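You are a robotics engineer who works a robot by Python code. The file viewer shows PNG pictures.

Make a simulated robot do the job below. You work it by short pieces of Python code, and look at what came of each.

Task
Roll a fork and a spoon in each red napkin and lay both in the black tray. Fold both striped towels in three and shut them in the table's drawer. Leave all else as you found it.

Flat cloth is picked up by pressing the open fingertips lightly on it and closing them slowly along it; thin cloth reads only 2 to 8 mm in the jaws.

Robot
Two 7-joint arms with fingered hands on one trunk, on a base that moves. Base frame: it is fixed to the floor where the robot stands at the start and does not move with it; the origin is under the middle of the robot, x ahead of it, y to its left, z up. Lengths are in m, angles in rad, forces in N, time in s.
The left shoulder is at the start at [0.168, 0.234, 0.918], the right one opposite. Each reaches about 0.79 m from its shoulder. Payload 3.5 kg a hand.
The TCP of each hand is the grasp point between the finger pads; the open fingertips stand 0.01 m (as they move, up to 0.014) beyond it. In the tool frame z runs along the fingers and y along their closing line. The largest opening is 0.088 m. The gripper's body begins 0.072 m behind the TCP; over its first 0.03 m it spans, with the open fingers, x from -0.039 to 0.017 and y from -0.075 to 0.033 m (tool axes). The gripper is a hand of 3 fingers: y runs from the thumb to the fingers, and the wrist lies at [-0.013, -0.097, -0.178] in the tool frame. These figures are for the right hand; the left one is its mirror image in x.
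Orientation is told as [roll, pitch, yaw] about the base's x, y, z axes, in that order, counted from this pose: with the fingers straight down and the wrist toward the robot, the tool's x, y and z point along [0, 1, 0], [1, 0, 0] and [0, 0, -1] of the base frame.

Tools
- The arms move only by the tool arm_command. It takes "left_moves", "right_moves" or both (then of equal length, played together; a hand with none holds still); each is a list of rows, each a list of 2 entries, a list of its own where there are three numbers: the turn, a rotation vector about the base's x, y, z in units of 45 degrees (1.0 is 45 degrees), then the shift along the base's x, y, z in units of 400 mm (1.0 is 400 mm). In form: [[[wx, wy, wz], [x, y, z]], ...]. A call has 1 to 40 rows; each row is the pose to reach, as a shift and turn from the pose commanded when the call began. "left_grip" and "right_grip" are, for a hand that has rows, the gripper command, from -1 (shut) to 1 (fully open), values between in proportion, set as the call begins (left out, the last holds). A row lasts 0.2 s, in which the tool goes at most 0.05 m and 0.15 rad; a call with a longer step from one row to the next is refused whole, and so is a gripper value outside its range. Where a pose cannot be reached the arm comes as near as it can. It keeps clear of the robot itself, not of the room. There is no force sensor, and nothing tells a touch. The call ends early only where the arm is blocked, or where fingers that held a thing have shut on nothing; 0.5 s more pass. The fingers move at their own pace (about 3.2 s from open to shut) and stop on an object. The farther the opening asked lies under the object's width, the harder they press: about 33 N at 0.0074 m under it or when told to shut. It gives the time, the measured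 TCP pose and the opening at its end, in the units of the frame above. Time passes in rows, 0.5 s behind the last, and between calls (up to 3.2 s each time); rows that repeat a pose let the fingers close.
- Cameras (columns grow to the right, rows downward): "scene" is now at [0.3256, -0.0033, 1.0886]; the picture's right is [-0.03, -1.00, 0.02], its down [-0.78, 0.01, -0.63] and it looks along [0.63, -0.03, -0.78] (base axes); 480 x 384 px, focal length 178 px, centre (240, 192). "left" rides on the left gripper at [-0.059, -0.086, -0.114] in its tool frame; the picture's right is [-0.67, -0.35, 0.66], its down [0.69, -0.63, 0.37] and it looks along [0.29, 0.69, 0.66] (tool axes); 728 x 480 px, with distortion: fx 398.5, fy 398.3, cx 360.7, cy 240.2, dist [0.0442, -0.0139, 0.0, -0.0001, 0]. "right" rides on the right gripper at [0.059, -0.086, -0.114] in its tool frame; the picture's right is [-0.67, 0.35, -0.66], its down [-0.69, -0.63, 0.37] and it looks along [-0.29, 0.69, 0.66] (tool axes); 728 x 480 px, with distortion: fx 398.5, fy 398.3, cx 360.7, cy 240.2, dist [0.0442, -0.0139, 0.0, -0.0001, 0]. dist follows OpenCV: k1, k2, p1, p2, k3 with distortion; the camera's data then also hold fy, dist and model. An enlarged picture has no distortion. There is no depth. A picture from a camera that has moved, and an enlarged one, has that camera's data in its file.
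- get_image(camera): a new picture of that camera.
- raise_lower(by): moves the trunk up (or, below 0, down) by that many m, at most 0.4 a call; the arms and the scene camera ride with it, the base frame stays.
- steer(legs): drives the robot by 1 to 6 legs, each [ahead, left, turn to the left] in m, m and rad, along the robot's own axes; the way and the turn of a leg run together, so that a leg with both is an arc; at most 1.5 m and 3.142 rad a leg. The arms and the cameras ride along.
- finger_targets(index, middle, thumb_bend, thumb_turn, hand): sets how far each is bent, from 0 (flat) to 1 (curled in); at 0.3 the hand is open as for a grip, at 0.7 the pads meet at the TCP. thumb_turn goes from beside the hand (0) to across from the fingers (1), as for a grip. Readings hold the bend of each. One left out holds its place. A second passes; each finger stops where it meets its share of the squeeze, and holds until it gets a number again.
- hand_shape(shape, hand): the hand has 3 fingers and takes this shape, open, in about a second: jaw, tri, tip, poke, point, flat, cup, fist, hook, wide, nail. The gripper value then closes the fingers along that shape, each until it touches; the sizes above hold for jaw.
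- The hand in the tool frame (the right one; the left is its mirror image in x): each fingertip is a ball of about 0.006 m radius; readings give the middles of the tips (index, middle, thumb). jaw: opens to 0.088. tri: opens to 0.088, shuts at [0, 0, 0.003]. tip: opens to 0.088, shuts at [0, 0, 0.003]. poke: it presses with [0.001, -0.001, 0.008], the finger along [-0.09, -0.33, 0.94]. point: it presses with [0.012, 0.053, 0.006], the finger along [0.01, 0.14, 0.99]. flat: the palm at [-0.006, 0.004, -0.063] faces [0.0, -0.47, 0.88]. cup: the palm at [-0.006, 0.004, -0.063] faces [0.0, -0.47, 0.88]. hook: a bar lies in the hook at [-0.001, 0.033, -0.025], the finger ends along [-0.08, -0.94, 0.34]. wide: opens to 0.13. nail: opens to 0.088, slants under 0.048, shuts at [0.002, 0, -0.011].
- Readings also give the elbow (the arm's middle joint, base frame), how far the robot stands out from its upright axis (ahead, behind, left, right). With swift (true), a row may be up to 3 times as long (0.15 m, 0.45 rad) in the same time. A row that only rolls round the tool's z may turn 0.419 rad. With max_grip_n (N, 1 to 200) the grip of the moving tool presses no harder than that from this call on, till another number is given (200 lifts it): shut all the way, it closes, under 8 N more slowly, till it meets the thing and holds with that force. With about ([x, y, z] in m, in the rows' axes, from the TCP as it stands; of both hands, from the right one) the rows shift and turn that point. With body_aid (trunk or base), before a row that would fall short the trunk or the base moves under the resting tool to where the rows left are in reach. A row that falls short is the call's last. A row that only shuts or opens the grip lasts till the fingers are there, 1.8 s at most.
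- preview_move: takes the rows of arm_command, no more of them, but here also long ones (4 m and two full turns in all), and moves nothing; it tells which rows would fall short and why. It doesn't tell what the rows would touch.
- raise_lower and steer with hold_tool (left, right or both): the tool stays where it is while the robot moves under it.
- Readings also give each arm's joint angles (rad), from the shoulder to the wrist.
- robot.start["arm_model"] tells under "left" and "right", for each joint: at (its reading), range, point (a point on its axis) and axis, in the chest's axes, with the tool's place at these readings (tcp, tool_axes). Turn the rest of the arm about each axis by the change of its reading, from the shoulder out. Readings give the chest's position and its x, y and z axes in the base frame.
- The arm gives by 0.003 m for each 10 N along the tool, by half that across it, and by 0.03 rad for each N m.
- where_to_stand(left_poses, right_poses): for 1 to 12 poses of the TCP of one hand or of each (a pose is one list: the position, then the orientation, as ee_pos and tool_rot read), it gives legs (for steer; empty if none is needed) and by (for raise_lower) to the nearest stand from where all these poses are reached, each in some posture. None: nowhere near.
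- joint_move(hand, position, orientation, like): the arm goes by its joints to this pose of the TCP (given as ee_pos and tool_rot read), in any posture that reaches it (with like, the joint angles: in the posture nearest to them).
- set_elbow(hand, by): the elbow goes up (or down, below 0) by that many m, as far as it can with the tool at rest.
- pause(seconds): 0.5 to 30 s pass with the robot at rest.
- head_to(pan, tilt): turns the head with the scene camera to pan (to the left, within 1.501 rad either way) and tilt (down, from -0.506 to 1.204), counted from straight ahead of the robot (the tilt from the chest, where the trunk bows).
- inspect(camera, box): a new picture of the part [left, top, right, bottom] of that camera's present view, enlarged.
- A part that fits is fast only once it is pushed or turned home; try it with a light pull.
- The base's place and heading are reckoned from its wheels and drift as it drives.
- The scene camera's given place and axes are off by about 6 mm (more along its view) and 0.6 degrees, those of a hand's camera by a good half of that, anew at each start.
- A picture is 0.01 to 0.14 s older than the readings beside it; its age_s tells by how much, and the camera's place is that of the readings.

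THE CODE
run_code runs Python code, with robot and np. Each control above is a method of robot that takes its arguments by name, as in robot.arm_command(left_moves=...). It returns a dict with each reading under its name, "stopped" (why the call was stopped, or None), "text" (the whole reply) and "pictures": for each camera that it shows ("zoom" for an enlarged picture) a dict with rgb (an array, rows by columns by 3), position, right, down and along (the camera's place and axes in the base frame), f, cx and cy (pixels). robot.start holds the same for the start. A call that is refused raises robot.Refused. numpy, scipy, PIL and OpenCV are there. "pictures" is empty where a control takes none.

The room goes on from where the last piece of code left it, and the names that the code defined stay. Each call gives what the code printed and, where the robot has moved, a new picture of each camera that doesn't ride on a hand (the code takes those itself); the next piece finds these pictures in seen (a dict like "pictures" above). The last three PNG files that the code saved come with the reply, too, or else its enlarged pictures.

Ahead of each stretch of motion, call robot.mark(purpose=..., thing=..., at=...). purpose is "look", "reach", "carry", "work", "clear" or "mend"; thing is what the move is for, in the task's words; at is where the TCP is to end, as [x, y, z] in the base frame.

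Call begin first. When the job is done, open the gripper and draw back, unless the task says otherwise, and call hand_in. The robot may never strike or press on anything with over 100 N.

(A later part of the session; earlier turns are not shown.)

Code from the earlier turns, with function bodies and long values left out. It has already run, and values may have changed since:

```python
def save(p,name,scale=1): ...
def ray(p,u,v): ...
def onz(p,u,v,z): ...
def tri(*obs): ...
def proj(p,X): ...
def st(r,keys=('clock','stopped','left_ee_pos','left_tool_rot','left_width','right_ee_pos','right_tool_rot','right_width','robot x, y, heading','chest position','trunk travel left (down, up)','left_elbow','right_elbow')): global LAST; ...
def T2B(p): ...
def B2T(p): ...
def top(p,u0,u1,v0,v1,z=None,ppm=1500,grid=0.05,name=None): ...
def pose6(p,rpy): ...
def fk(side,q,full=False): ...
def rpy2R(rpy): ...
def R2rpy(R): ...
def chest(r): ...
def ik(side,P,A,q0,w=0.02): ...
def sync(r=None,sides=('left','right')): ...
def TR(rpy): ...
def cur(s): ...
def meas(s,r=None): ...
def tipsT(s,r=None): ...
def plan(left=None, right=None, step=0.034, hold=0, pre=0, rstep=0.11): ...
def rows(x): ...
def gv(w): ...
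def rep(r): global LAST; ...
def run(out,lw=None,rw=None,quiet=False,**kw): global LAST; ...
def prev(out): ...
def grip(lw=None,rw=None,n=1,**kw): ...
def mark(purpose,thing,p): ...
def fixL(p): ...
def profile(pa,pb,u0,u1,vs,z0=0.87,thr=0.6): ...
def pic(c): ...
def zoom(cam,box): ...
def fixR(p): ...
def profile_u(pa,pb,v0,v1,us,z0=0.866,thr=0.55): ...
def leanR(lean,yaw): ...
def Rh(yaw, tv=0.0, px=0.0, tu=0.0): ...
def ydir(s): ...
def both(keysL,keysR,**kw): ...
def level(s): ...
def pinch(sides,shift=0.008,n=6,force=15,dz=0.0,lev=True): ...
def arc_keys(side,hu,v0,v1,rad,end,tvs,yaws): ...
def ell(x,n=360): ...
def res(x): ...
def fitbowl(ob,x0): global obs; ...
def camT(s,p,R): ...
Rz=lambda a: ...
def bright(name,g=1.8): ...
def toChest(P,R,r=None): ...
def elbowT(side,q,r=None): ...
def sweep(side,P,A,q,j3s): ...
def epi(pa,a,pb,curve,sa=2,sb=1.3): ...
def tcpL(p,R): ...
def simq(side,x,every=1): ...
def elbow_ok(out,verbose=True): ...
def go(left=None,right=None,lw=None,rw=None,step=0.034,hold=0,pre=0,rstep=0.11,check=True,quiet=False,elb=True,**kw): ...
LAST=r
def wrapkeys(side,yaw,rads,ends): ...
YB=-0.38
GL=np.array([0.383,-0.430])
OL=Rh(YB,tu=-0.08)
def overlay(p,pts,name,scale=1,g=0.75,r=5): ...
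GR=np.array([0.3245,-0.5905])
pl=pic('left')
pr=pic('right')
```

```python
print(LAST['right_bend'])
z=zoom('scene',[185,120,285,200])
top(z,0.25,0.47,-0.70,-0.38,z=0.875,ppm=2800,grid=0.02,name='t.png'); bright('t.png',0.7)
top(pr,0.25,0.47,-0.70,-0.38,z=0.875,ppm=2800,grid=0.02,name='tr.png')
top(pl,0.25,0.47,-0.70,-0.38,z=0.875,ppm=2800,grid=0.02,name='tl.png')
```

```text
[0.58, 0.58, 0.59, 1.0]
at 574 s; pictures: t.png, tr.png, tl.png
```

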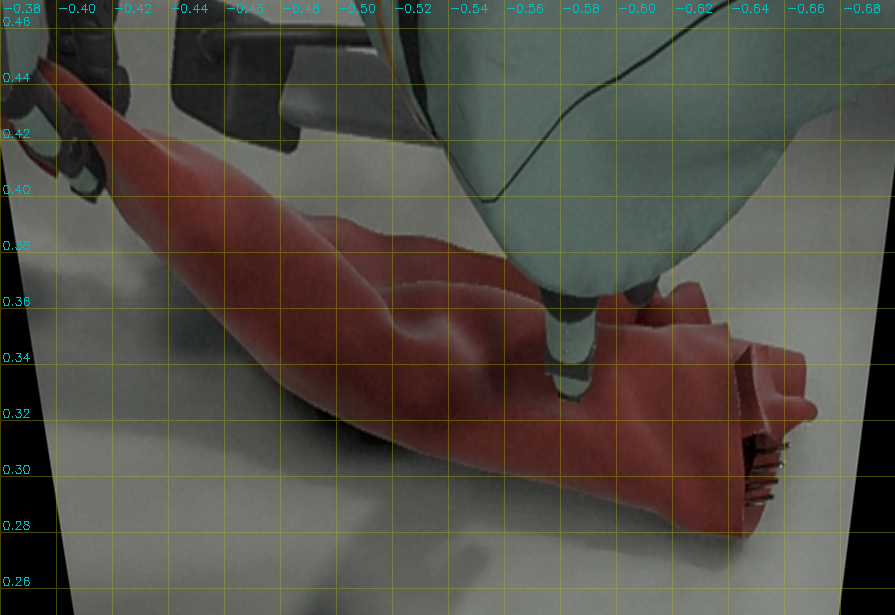

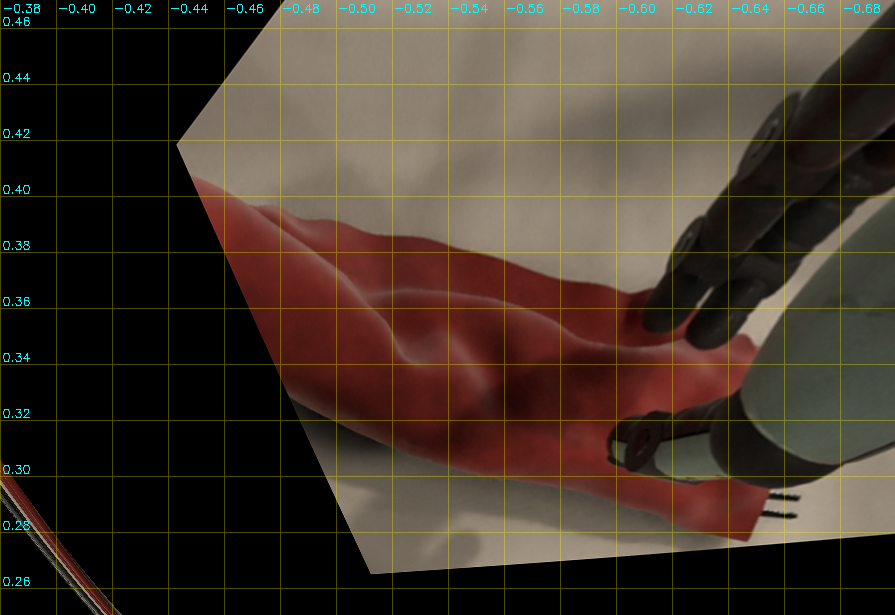

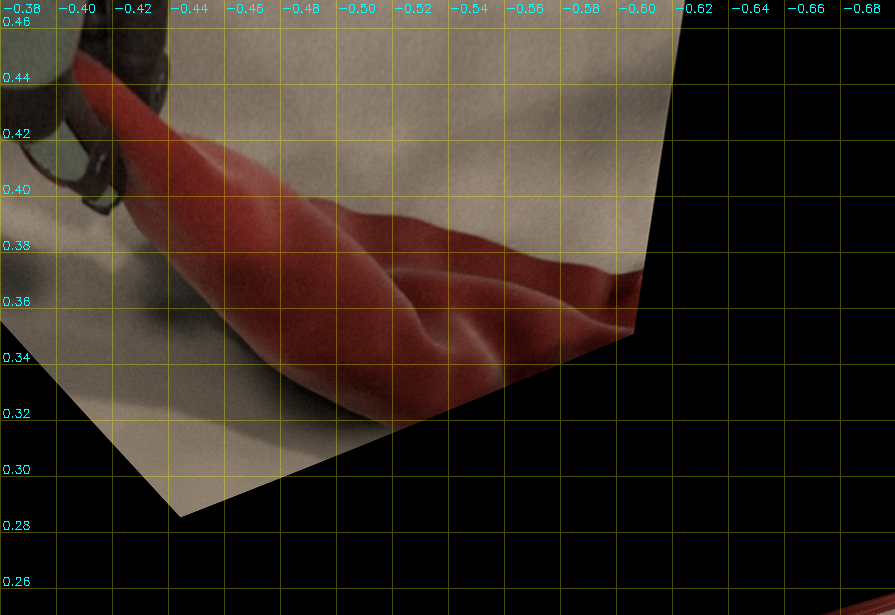

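```python
GR=np.array([0.334,-0.556]); OR=Rh(-0.3,tu=0.08); OL=Rh(YB,tu=-0.35)
mark('mend','red napkin',[*GR,0.869])
go(left=[([0.381,-0.428,0.945],OL)],right=[([*GR,0.915],OR)],rw=0.08,step=0.008,rstep=0.06)
ps=pic('scene'); pl=pic('left'); pr=pic('right')
print(tipsT('left'),tipsT('right'))
pts=[[*t[:2],0.862] for t in tipsT('right')]
save(zoom('scene',[170,110,290,206]),'z.png',2); overlay(pl,pts,'l.png'); overlay(pr,pts,'r.png')
```

```text
5 rows: every row is in reach
left elbow clearance 0.086 at [ 0.11  -0.12   1.012] end q [ 1.02  0.97 -0.59  1.88  1.49 -1.27  1.03] min|j6| 1.27
right elbow clearance 0.285 at [ 0.195 -0.812  1.211] end q [ 2.04  0.61 -1.76  1.82  1.63 -1.53  2.53] min|j6| 1.53
t 576.6 stopped None 
  left: [ 0.3807 -0.4275  0.9451] [-0.328 -0.126 -0.357] w=0.0 err=[-0.3868  0.4615  0.1   ] 
  right: [ 0.3334 -0.5559  0.9148] [ 0.075  0.023 -0.298] w=0.0803 err=[-0.5848  0.0091 -0.2   ]
  NOTE ["left joints allow a turn about the tool's z of: [1.92, -2.094]", "right joints allow a turn about the tool's z of: [0.873, -1.222]"]
  elbows [ 0.109 -0.118  1.016] [ 0.194 -0.813  1.215]
[[ 0.3811 -0.433   0.9442]
 [ 0.385  -0.4205  0.9408]
 [ 0.3716 -0.425   0.9421]] [[ 0.3791 -0.5642  0.9104]
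 [ 0.3744 -0.5771  0.9094]
 [ 0.2894 -0.5425  0.9137]]
at 577 s; pictures: scene, z.png, l.png, r.png
```

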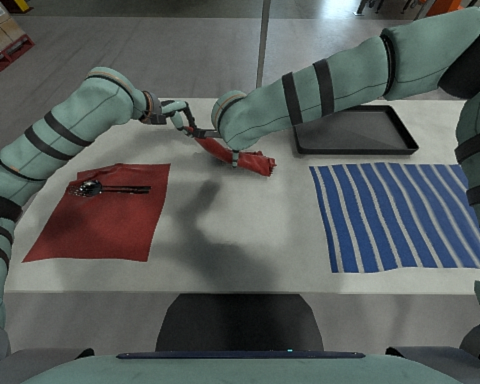

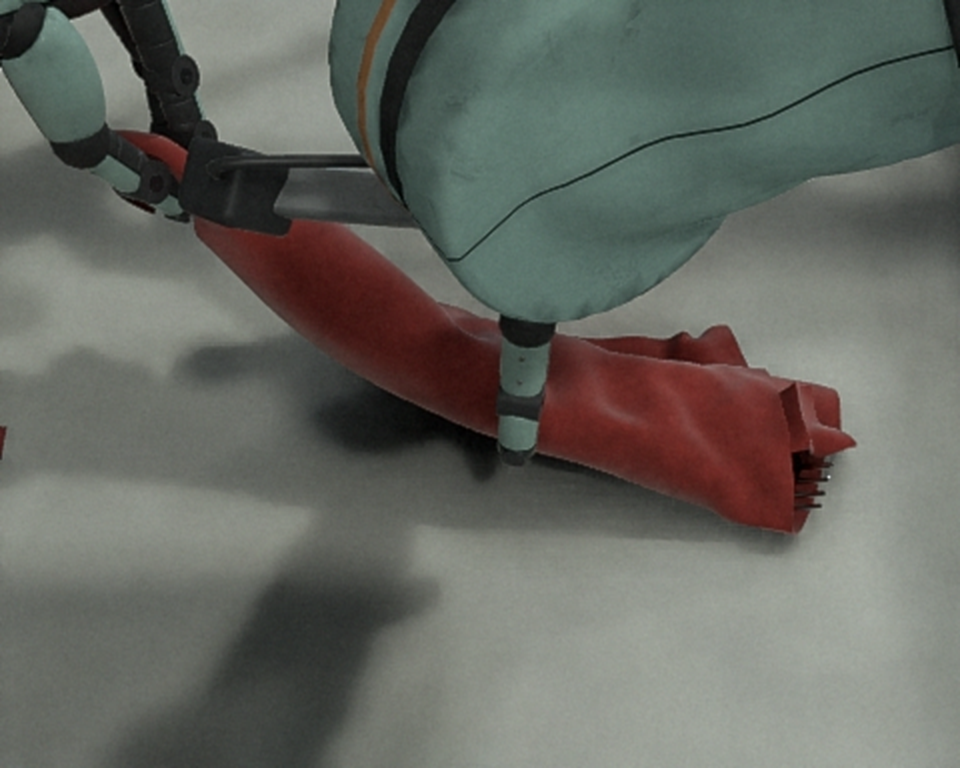

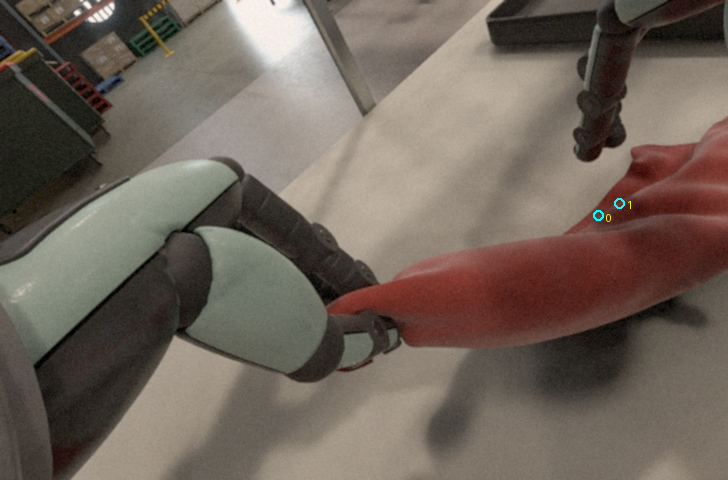

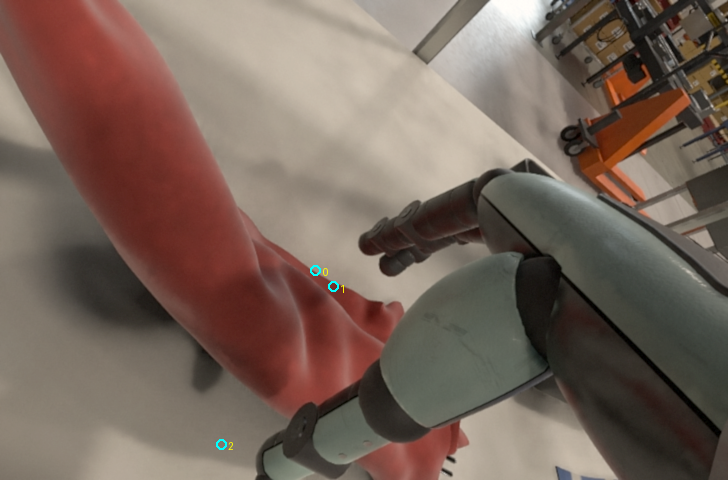

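```python
GR=np.array([0.336,-0.555])
go(right=[([*GR,0.8705],Rh(-0.3,tu=0.06,px=0.0))],step=0.02,quiet=True)
print(tipsT('right'))
grip(rw=0.025,n=6,max_grip_n=10)
print(tipsT('right'),LAST['right_bend'])
pl0=pic('left'); pr0=pic('right')
overlay(pl0,[],'l.png'); overlay(pr0,[],'r.png'); save(zoom('scene',[170,110,290,206]),'z.png',2)
```

```text
3 rows: every row is in reach
[[ 0.3806 -0.563   0.8675]
 [ 0.3758 -0.5758  0.8668]
 [ 0.2909 -0.5411  0.8704]]
t 580.7 stopped None 
  left: [ 0.3806 -0.4276  0.9454] [-0.328 -0.126 -0.357] w=0.0 err=[-0.4868  0.3615  0.4   ] 
  right: [ 0.3354 -0.5546  0.8706] [ 0.054  0.019 -0.298] w=0.0175 err=[-0.6568  0.2862  0.1   ]
  NOTE ["right joints allow a turn about the tool's z of: [0.873, -1.222]"]
[[ 0.349  -0.5535  0.867 ]
 [ 0.3449 -0.5667  0.8672]
 [ 0.3235 -0.5508  0.8694]] [0.64, 0.64, 0.62, 1.0]
at 581 s; pictures: scene, l.png, r.png, z.png
```

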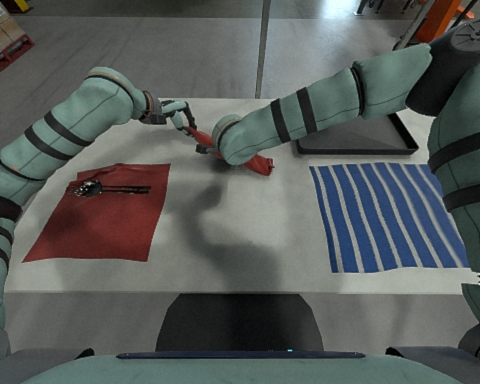

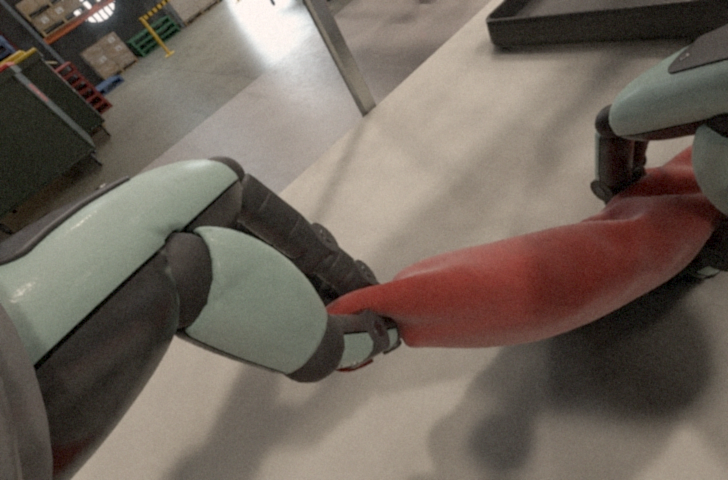

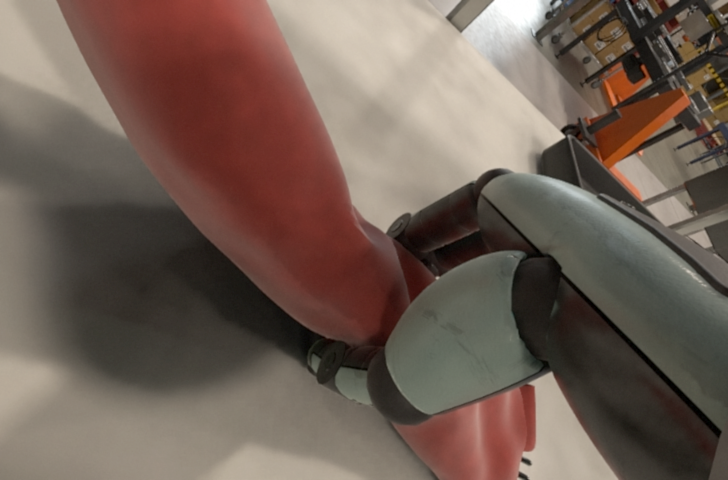

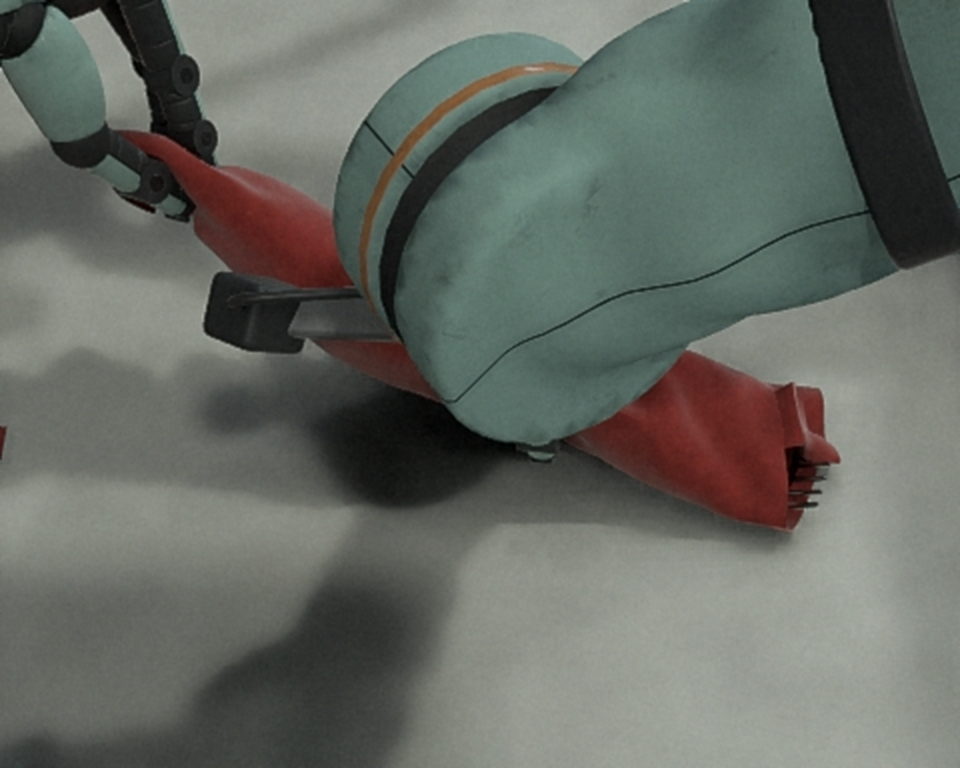

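```python
grip(rw=0.0,n=4,max_grip_n=10)
print(tipsT('right'),LAST['right_bend'])
mark('carry','red napkin',[0.55,-1.0,0.875])
go(left=[([0.3855,-0.416,0.93],Rh(YB,tu=-0.3))],right=[([*GR,0.895],Rh(-0.3,tu=0.04))],step=0.008)
print(tipsT('right'),LAST['right_bend'])
pl0=pic('left'); pr0=pic('right')
overlay(pl0,[],'l.png'); overlay(pr0,[],'r.png'); save(zoom('scene',[170,110,290,206]),'z.png',2)
```

```text
t 581.9 stopped None 
  left: [ 0.3807 -0.4276  0.9454] [-0.328 -0.126 -0.357] w=0.0 err=[-0.3868  0.3615  0.4   ] 
  right: [ 0.3354 -0.5546  0.8703] [ 0.054  0.019 -0.298] w=0.0094 err=[-0.6568  0.2862 -0.2   ]
  NOTE ["right joints allow a turn about the tool's z of: [0.873, -1.222]"]
[[ 0.3433 -0.5521  0.868 ]
 [ 0.34   -0.5661  0.8675]
 [ 0.3314 -0.5515  0.8706]] [0.7, 0.7, 0.66, 1.0]
4 rows: every row is in reach
left elbow clearance 0.085 at [ 0.108 -0.118  1.011] end q [ 1.02  0.98 -0.61  1.85  1.47 -1.27  0.99] min|j6| 1.27
right elbow clearance 0.26 at [ 0.203 -0.801  1.186] end q [ 2.01  0.56 -1.78  1.78  1.61 -1.55  2.54] min|j6| 1.52
t 583.4 stopped None 
  left: [ 0.3853 -0.4154  0.9306] [-0.279 -0.112 -0.366] w=0.0 err=[-0.2801  0.5244  0.6   ] 
  right: [ 0.3353 -0.5551  0.8949] [ 0.038  0.007 -0.298] w=0.0094 err=[-0.6568 -0.2138 -0.1   ]
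  NOTE ["left joints allow a turn about the tool's z of: [1.92, -1.396]", "right joints allow a turn about the tool's z of: [0.873, -1.222]"]
  elbows [ 0.106 -0.116  1.014] [ 0.199 -0.802  1.203]
[[ 0.3435 -0.5533  0.8925]
 [ 0.3399 -0.5666  0.8924]
 [ 0.3314 -0.552   0.8951]] [0.7, 0.7, 0.67, 1.0]
at 583 s; pictures: scene, l.png, r.png, z.png
```

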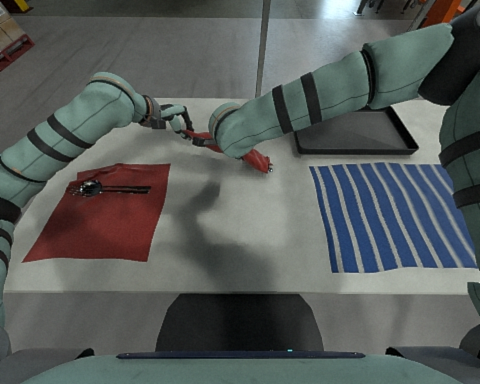

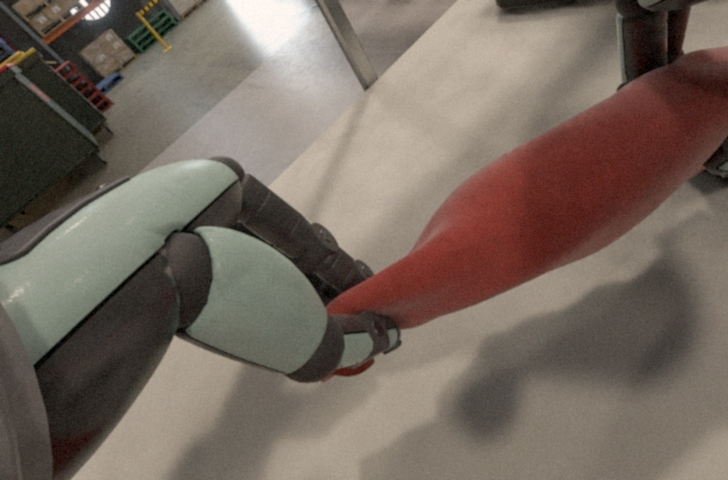

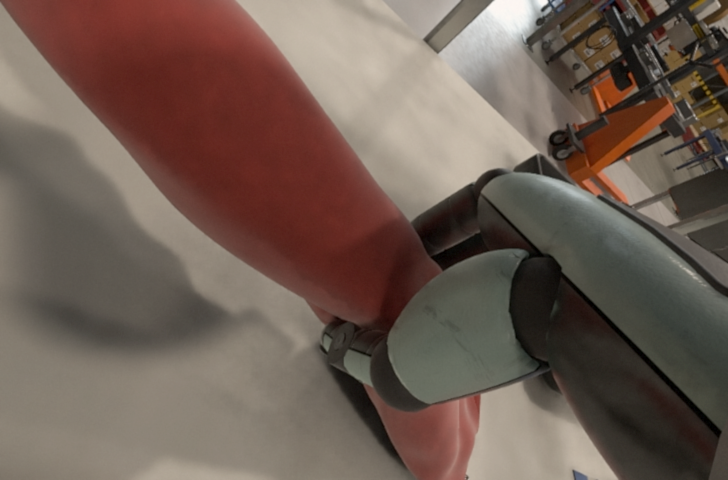

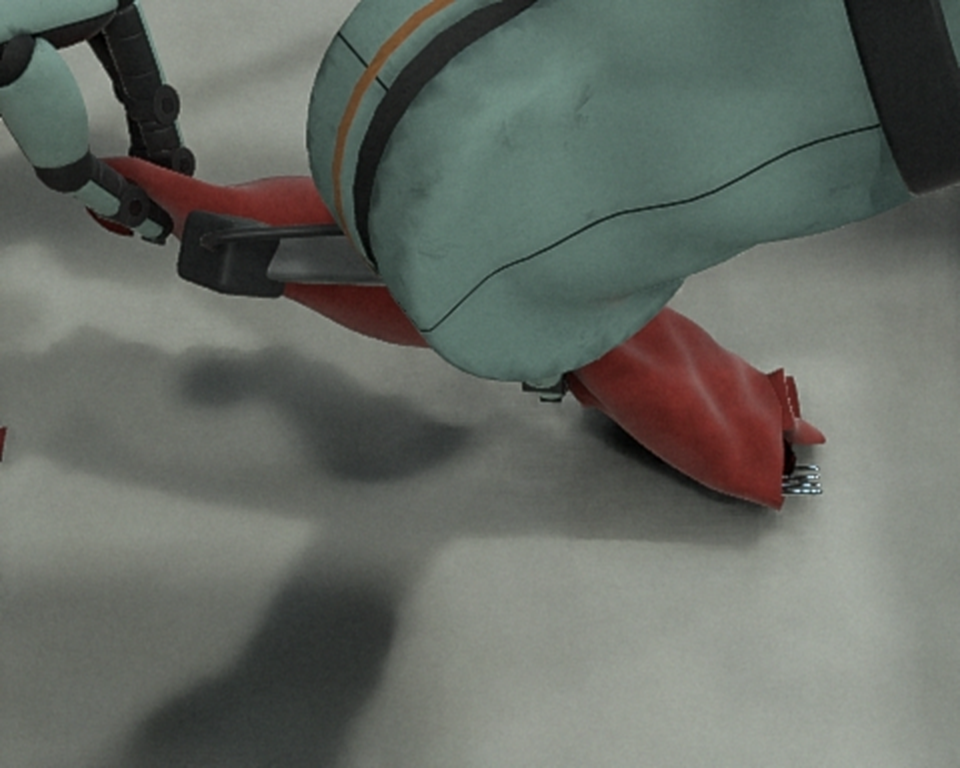

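```python
go(left=[([0.3865,-0.413,0.912],Rh(YB,tu=-0.3))],right=[([*GR,0.925],Rh(-0.3,tu=-0.1))],step=0.008)
print(tipsT('right'),LAST['right_bend'])
pl0=pic('left'); pr0=pic('right')
overlay(pl0,[],'l.png'); overlay(pr0,[],'r.png'); save(zoom('scene',[170,110,290,206]),'z.png',2)
```

```text
4 rows: every row is in reach
left elbow clearance 0.076 at [ 0.103 -0.118  1.002] end q [ 0.98  0.97 -0.62  1.84  1.44 -1.24  0.96] min|j6| 1.24
right elbow clearance 0.279 at [ 0.198 -0.795  1.205] end q [ 2.11  0.51 -1.79  1.72  1.79 -1.67  2.48] min|j6| 1.57
t 584.5 stopped None 
  left: [ 0.3864 -0.4121  0.9119] [-0.279 -0.112 -0.365] w=0.0 err=[-0.2292  0.8294 -0.1   ] 
  right: [ 0.3351 -0.5546  0.9256] [-0.098 -0.031 -0.297] w=0.0094 err=[-0.9568  0.2862  0.6   ]
  NOTE ["left joints allow a turn about the tool's z of: [2.094, -1.396]", "right joints allow a turn about the tool's z of: [0.698, -2.967]"]
  elbows [ 0.101 -0.117  1.   ] [ 0.191 -0.776  1.228]
[[ 0.3433 -0.5531  0.9229]
 [ 0.3397 -0.5663  0.9247]
 [ 0.3311 -0.5515  0.9254]] [0.7, 0.7, 0.67, 1.0]
at 585 s; pictures: scene, l.png, r.png, z.png
```

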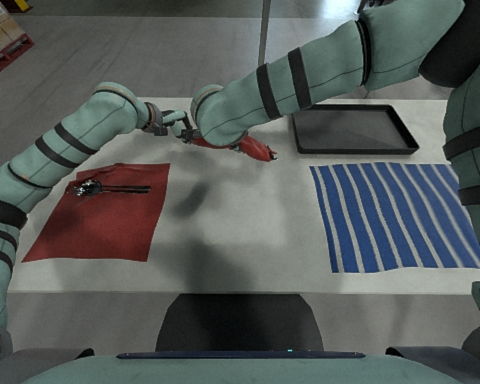

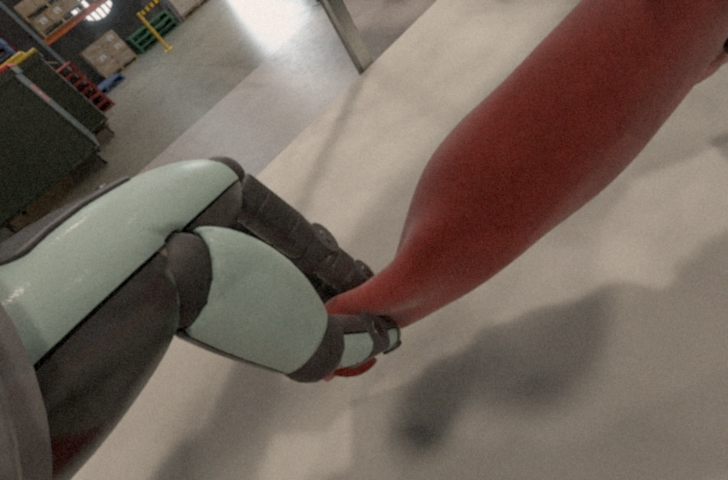

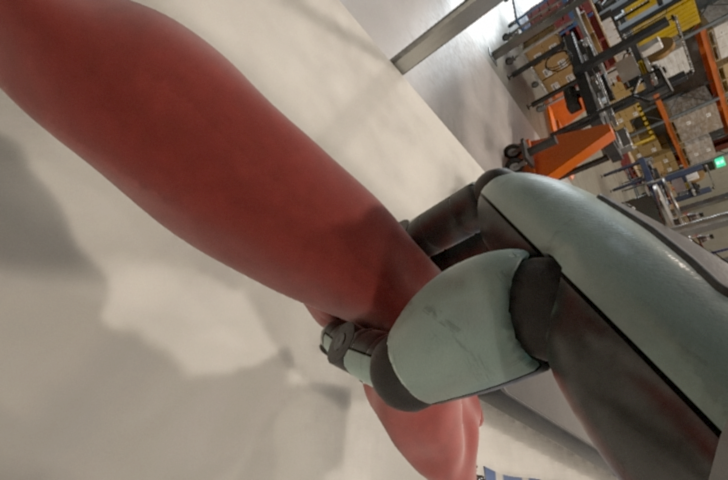

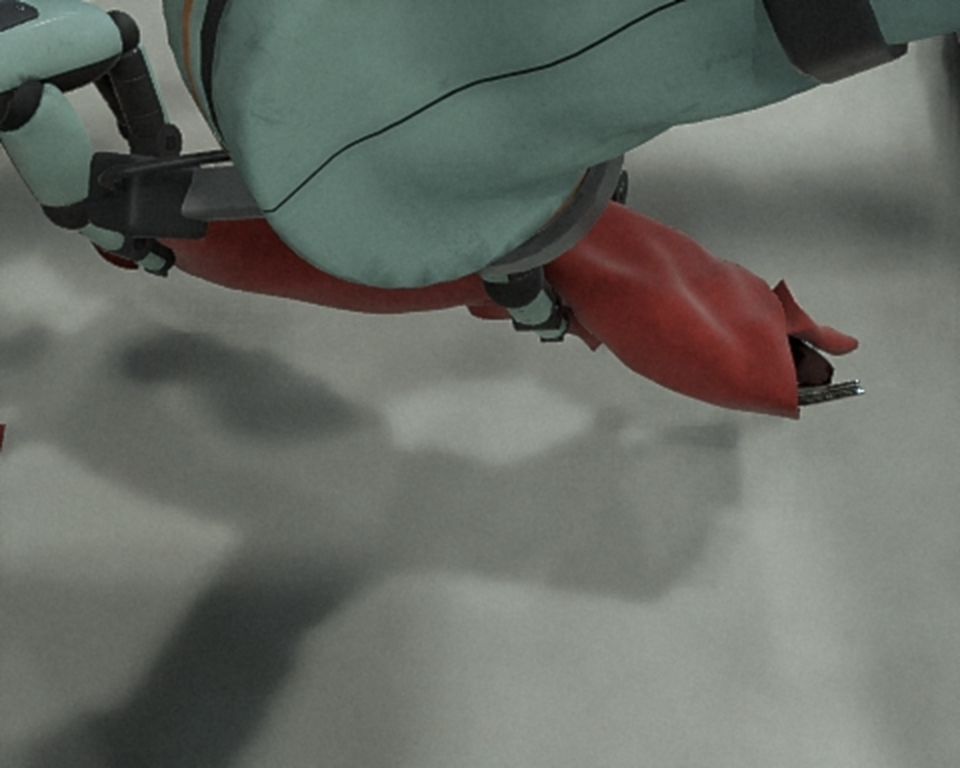

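```python
go(left=[([0.3865,-0.413,0.942],Rh(YB,tu=-0.3))],right=[([*GR,0.957],Rh(-0.3,tu=-0.1))],step=0.012,quiet=True)
r=robot.steer(legs=[[0.0,-0.34,0.0]]); LAST=r; sync(); print(r['stopped'],r['robot x, y, heading'],B2T([*r['robot x, y, heading'][:2],0]))
print(cur('left'),cur('right'),LAST['right_width'])
ps=pic('scene'); pl=pic('left'); pr=pic('right')
save(ps,'s.png',2); overlay(pl,[],'l.png'); overlay(pr,[],'r.png')
```

```text
3 rows: every row is in reach
None [0.3839, 0.4454, 0.12] [-0.182  -0.8981  0.    ]
(array([ 0.3855, -0.7531,  0.9424]), array([-0.279, -0.112, -0.359])) (array([ 0.3359, -0.8955,  0.9568]), array([-0.096, -0.031, -0.29 ])) 0.0094
at 598 s; pictures: scene, s.png, l.png, r.png
```

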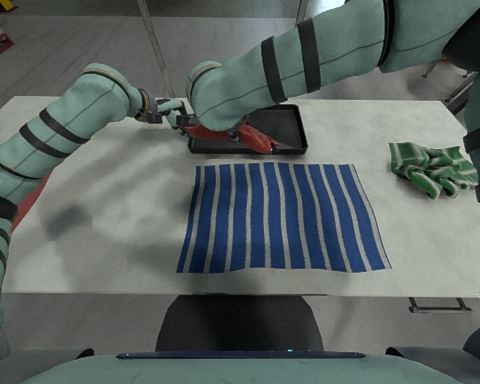

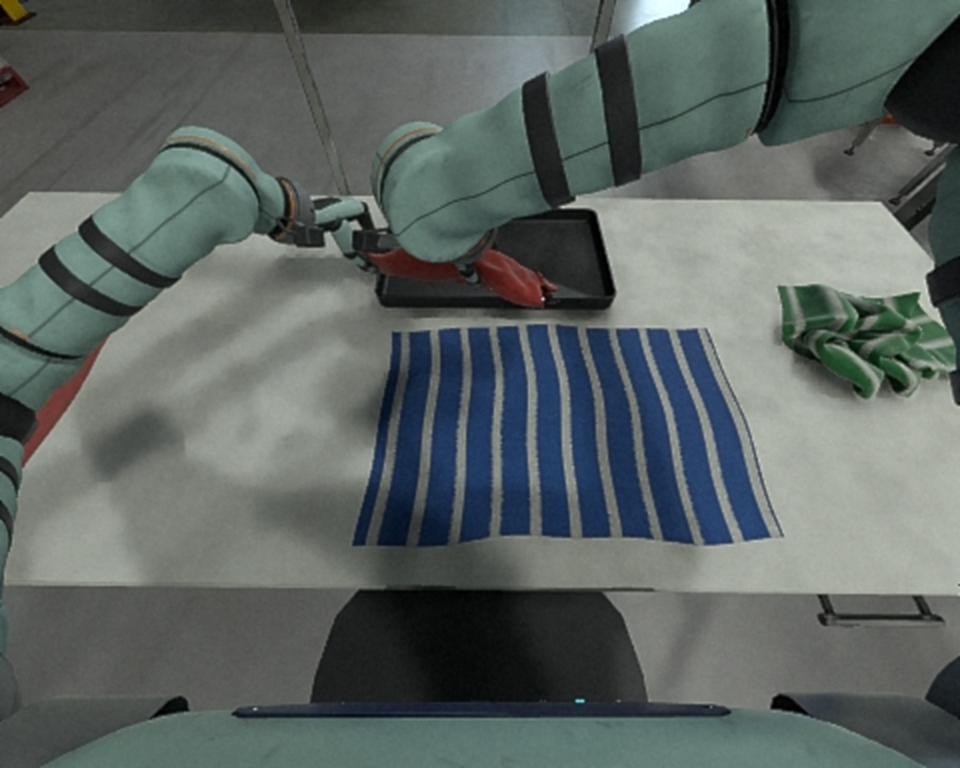

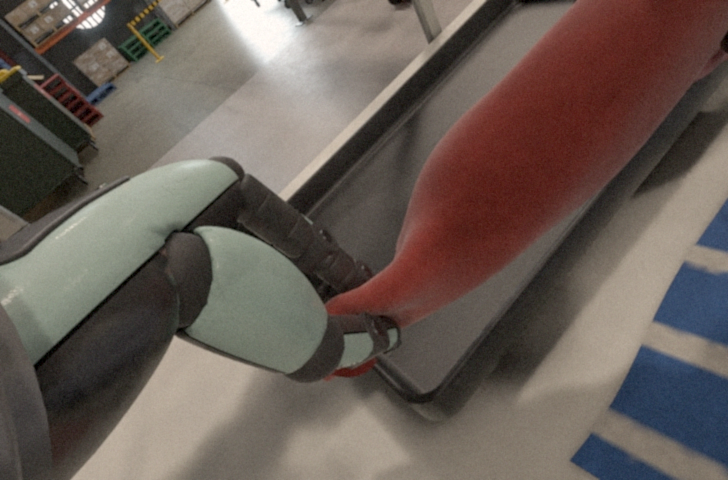

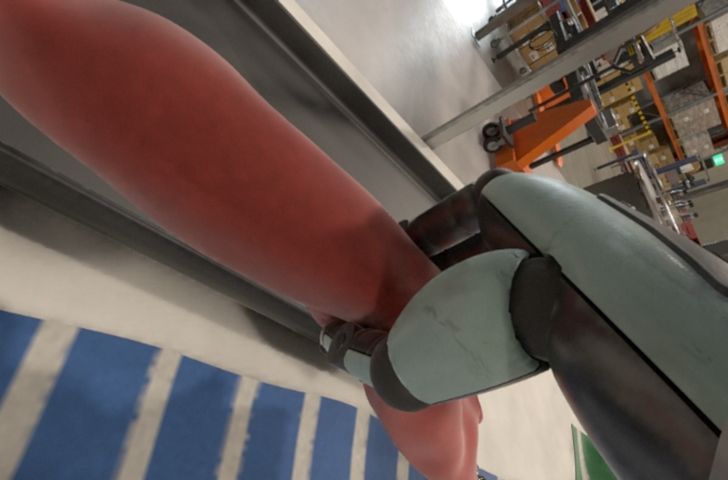

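```python
z=zoom('scene',[175,85,325,205]); save(z,'z.png',2); bright('z.png',0.6)
top(z,0.3,0.7,-1.2,-0.68,z=0.885,ppm=1800,grid=0.05,name='t.png'); bright('t.png',0.6)
top(pl,0.3,0.7,-1.2,-0.68,z=0.885,ppm=1800,grid=0.05,name='tl.png'); bright('tl.png',0.6)
```

```text
at 598 s; pictures: z.png, t.png, tl.png
```

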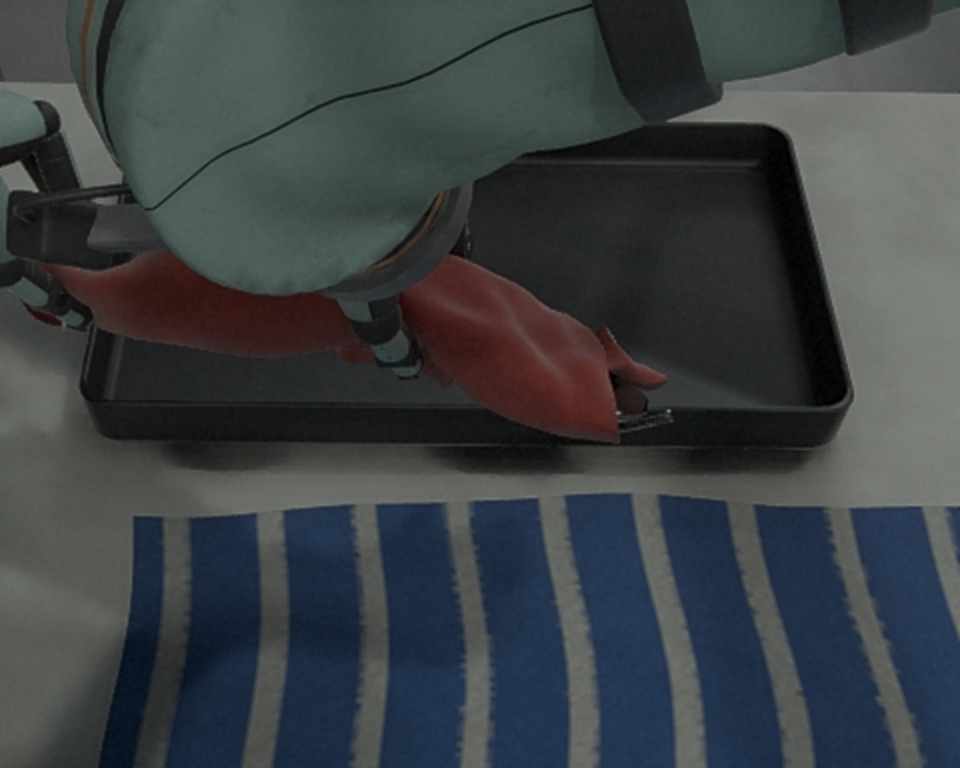

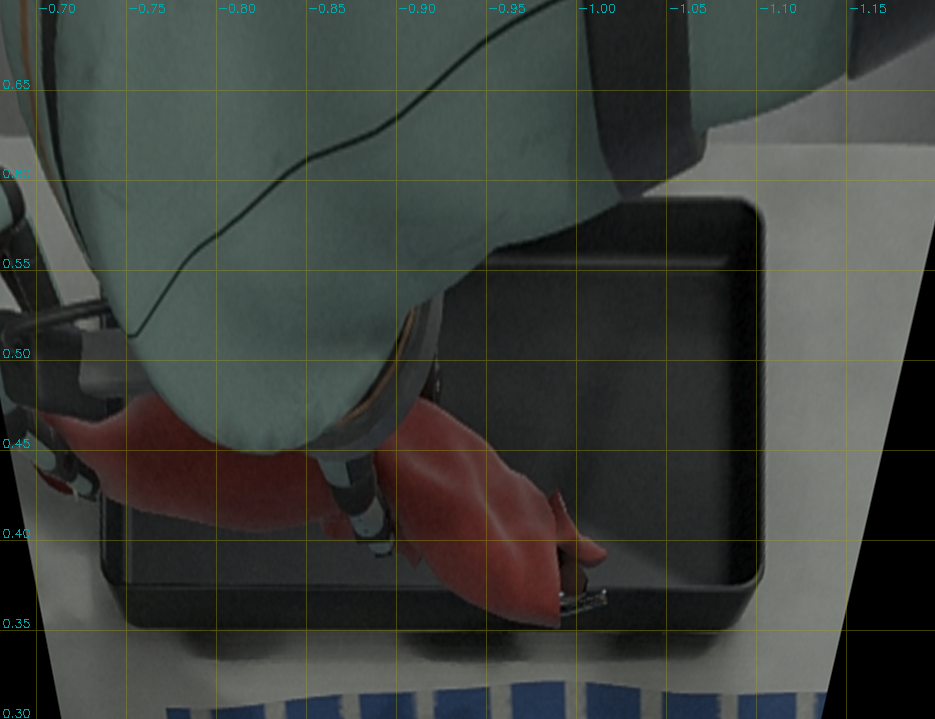

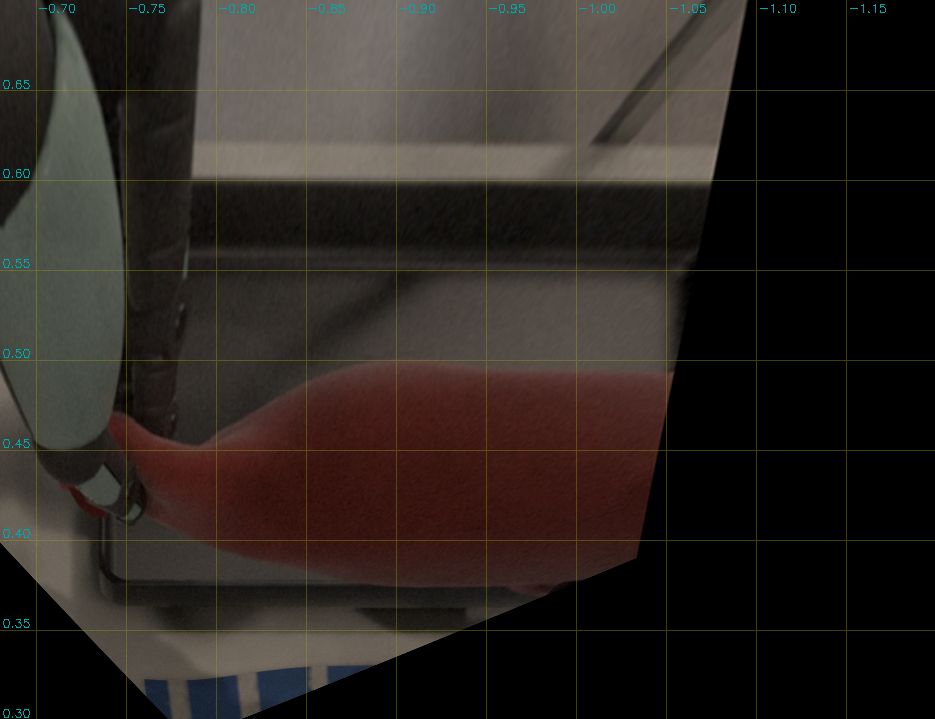

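```python
mark('carry','red napkin',[0.532,-0.957,0.875])
KL=[([0.445,-0.785,0.938],Rh(-0.2,tu=-0.3)),([0.503,-0.806,0.905],Rh(-0.06,tu=-0.3)),([0.515,-0.806,0.885],Rh(-0.04,tu=-0.3)),([0.533,-0.807,0.876],Rh(-0.04,tu=-0.3))]
KR=[([0.423,-0.934,0.953],Rh(-0.12,tu=-0.1)),([0.501,-0.956,0.915],Rh(0.02,tu=-0.08)),([0.514,-0.957,0.889],Rh(0.04,tu=-0.05)),([0.533,-0.957,0.876],Rh(0.04,tu=-0.02))]
go(left=KL,right=KR,step=0.016)
ps=pic('scene'); pl=pic('left'); pr=pic('right')
save(zoom('scene',[175,75,325,195]),'z.png',2); bright('z.png',0.7); overlay(pl,[],'l.png'); overlay(pr,[],'r.png')
```

```text
15 rows: every row is in reach
left elbow clearance 0.088 at [ 0.179 -0.579  1.014] end q [ 1.33  0.53 -0.76  1.01  1.24 -1.18  1.01] min|j6| 1.18
right elbow clearance 0.187 at [ 0.213 -1.14   1.113] end q [ 1.74  0.48 -1.59  0.89  1.54 -1.06  1.23] min|j6| 1.06
t 602.3 stopped None 
  left: [ 0.5329 -0.8066  0.8768] [-0.297 -0.012 -0.042] w=0.0 err=[-0.1718  0.4166  0.8   ] 
  right: [ 0.5328 -0.9568  0.8766] [-0.021 -0.002  0.039] w=0.0094 err=[-0.1838  0.2258  0.6   ]
  NOTE ["left joints allow a turn about the tool's z of: [0.873, -1.047]", "right joints allow a turn about the tool's z of: [0.698, -0.873]"]
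  elbows [ 0.184 -0.596  1.017] [ 0.213 -1.149  1.114]
at 603 s; pictures: scene, z.png, l.png, r.png
```

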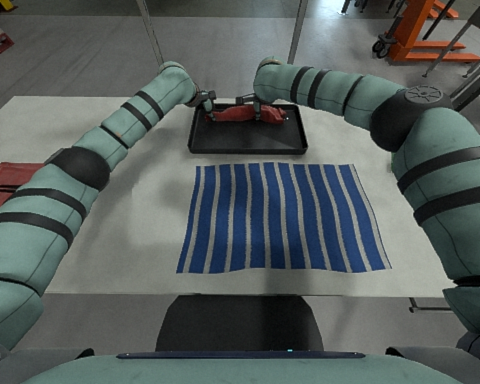

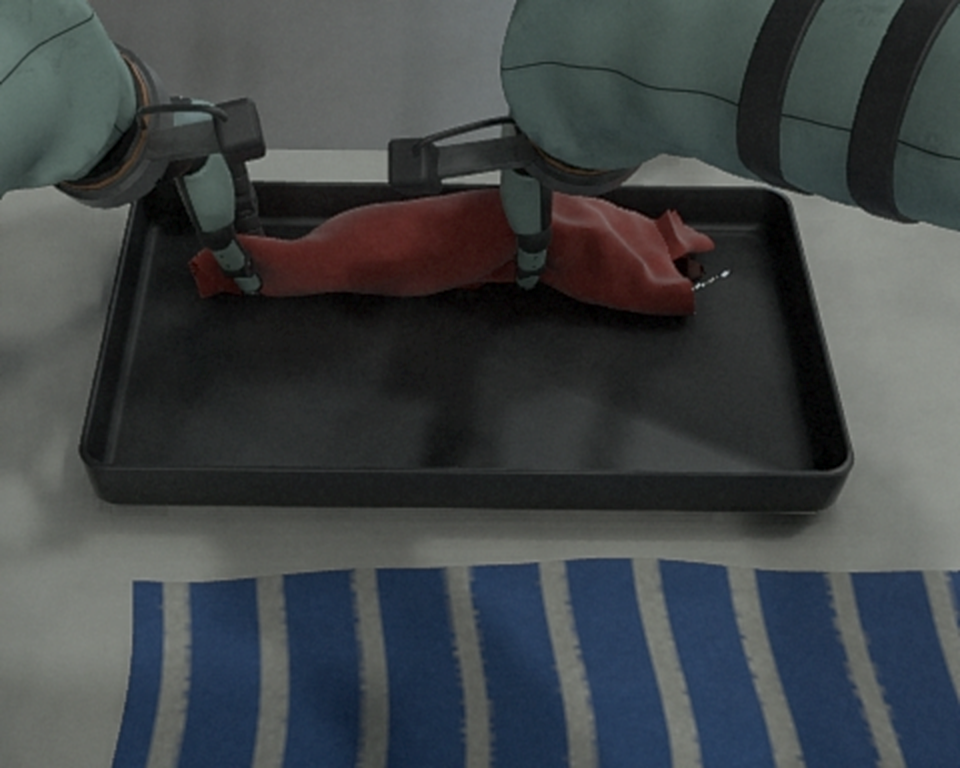

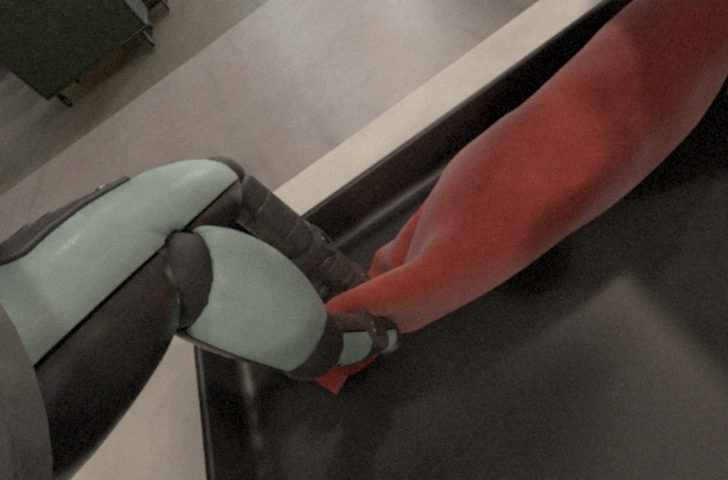

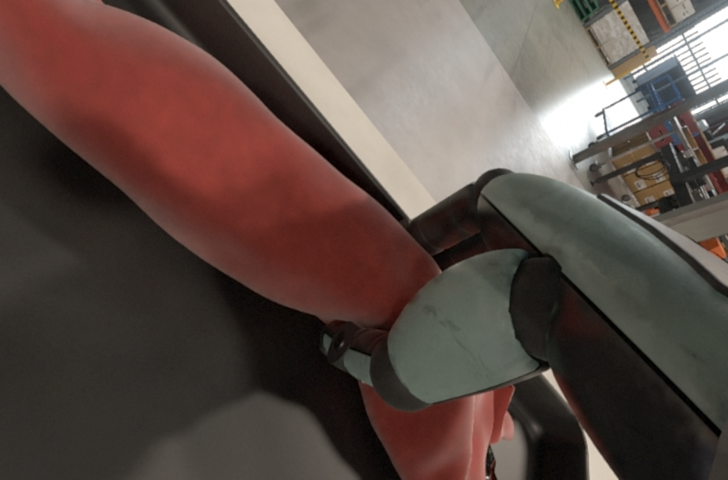

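```python
mark('clear','red napkin',[0.45,-0.97,0.97])
grip(lw=0.045,rw=0.056,n=7)
go(left=[([0.533,-0.802,0.915],Rh(-0.04,tu=-0.28)),([0.47,-0.77,0.965],Rh(-0.3,tu=-0.2))],
   right=[([0.533,-0.958,0.915],Rh(0.04,tu=0.0)),([0.47,-0.99,0.965],Rh(0.3,tu=0.05))],step=0.025)
ps=pic('scene'); pl=pic('left'); pr=pic('right')
save(zoom('scene',[175,75,325,195]),'z.png',2); bright('z.png',0.7); overlay(pl,[],'l.png'); overlay(pr,[],'r.png')
```

```text
t 605.0 stopped None 
  left: [ 0.5338 -0.8067  0.8778] [-0.297 -0.017 -0.044] w=0.0449 err=[0.7282 0.4166 1.8   ] 
  right: [ 0.5326 -0.9565  0.8765] [-0.019 -0.002  0.039] w=0.0566 err=[-0.4838  0.4258  0.5   ]
  NOTE ["left joints allow a turn about the tool's z of: [0.873, -1.047]", "right joints allow a turn about the tool's z of: [0.698, -0.873]"]
6 rows: every row is in reach
left elbow clearance 0.099 at [ 0.188 -0.598  1.025] end q [ 1.3   0.79 -0.68  1.45  1.5  -1.43  0.94] min|j6| 1.23
right elbow clearance 0.193 at [ 0.213 -1.147  1.119] end q [ 1.77  0.88 -1.44  1.43  1.63 -1.1   1.09] min|j6| 1.1
t 606.8 stopped None 
  left: [ 0.4702 -0.7701  0.9652] [-0.185 -0.061 -0.293] w=0.0449 err=[ 0.2577 -0.11    0.2   ] 
  right: [ 0.4687 -0.9899  0.9653] [ 0.051 -0.017  0.299] w=0.0566 err=[-1.2866 -0.0631  0.3   ]
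  NOTE ["left joints allow a turn about the tool's z of: [1.396, -1.92]", "right joints allow a turn about the tool's z of: [1.745, -1.396]"]
  elbows [ 0.164 -0.524  1.043] [ 0.184 -1.254  1.168]
at 607 s; pictures: scene, z.png, l.png, r.png
```

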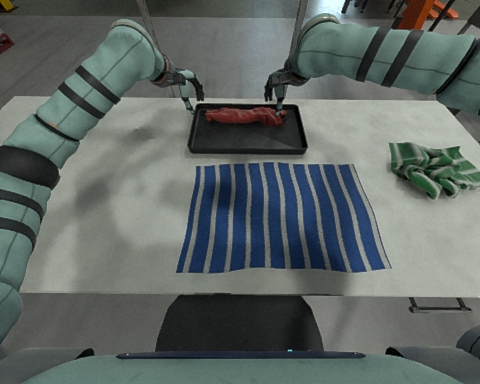

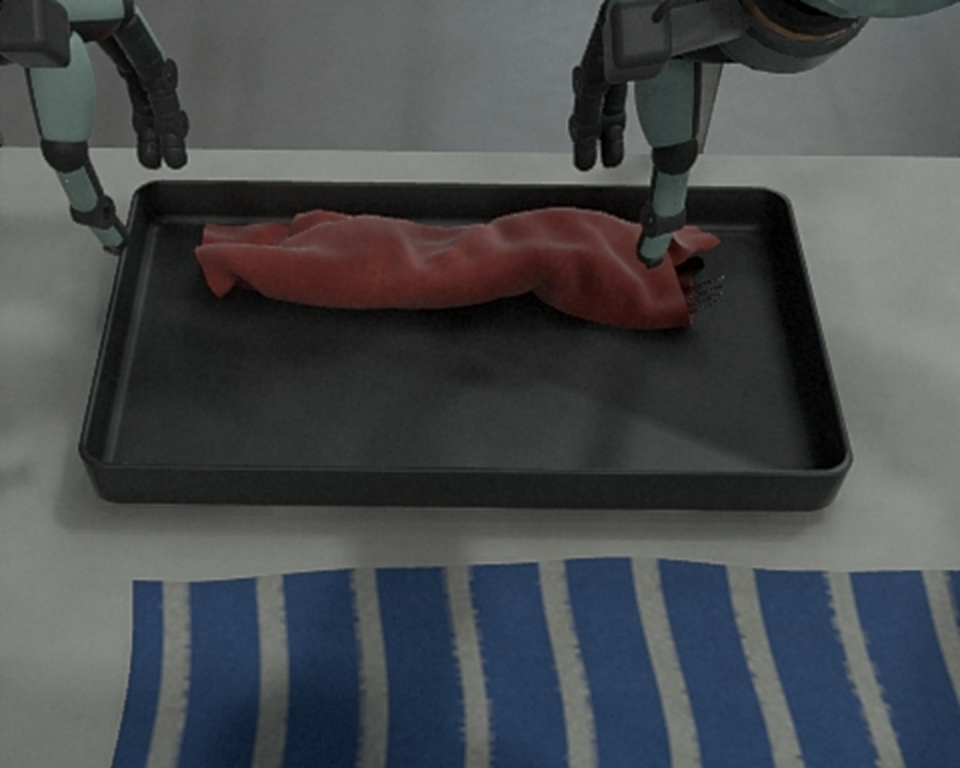

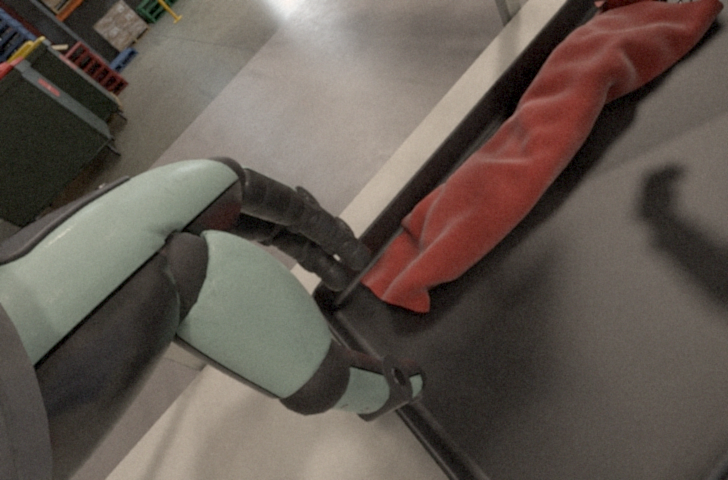

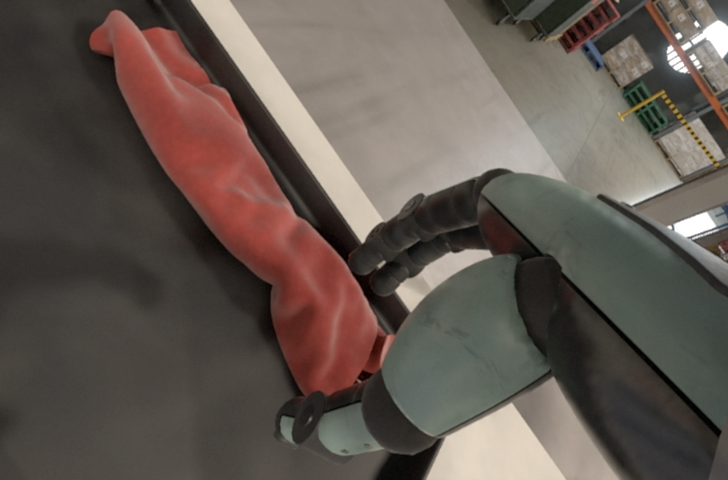

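```python
mark('reach','red napkin',[0.32,-0.3,0.87])
r=robot.steer(legs=[[-0.07,0.685,0.0]]); LAST=r; sync(); print(r['stopped'],r['robot x, y, heading'],B2T([*r['robot x, y, heading'][:2],0]))
print(cur('left'),cur('right'))
ps=pic('scene'); pl=pic('left'); pr=pic('right')
z=zoom('scene',[160,115,320,243]); save(z,'z.png',2)
top(z,0.02,0.40,-0.40,-0.02,z=0.863,ppm=2400,grid=0.05,name='t.png'); bright('t.png',0.75)
overlay(pr,[],'r.png')
```

```text
None [0.23, 1.1133, 0.135] [-0.2582 -0.217   0.    ]
(array([ 0.3925, -0.075 ,  0.9651]), array([-0.185, -0.058, -0.279])) (array([ 0.3945, -0.2945,  0.965 ]), array([ 0.052, -0.014,  0.311]))
at 611 s; pictures: scene, z.png, t.png, r.png
```

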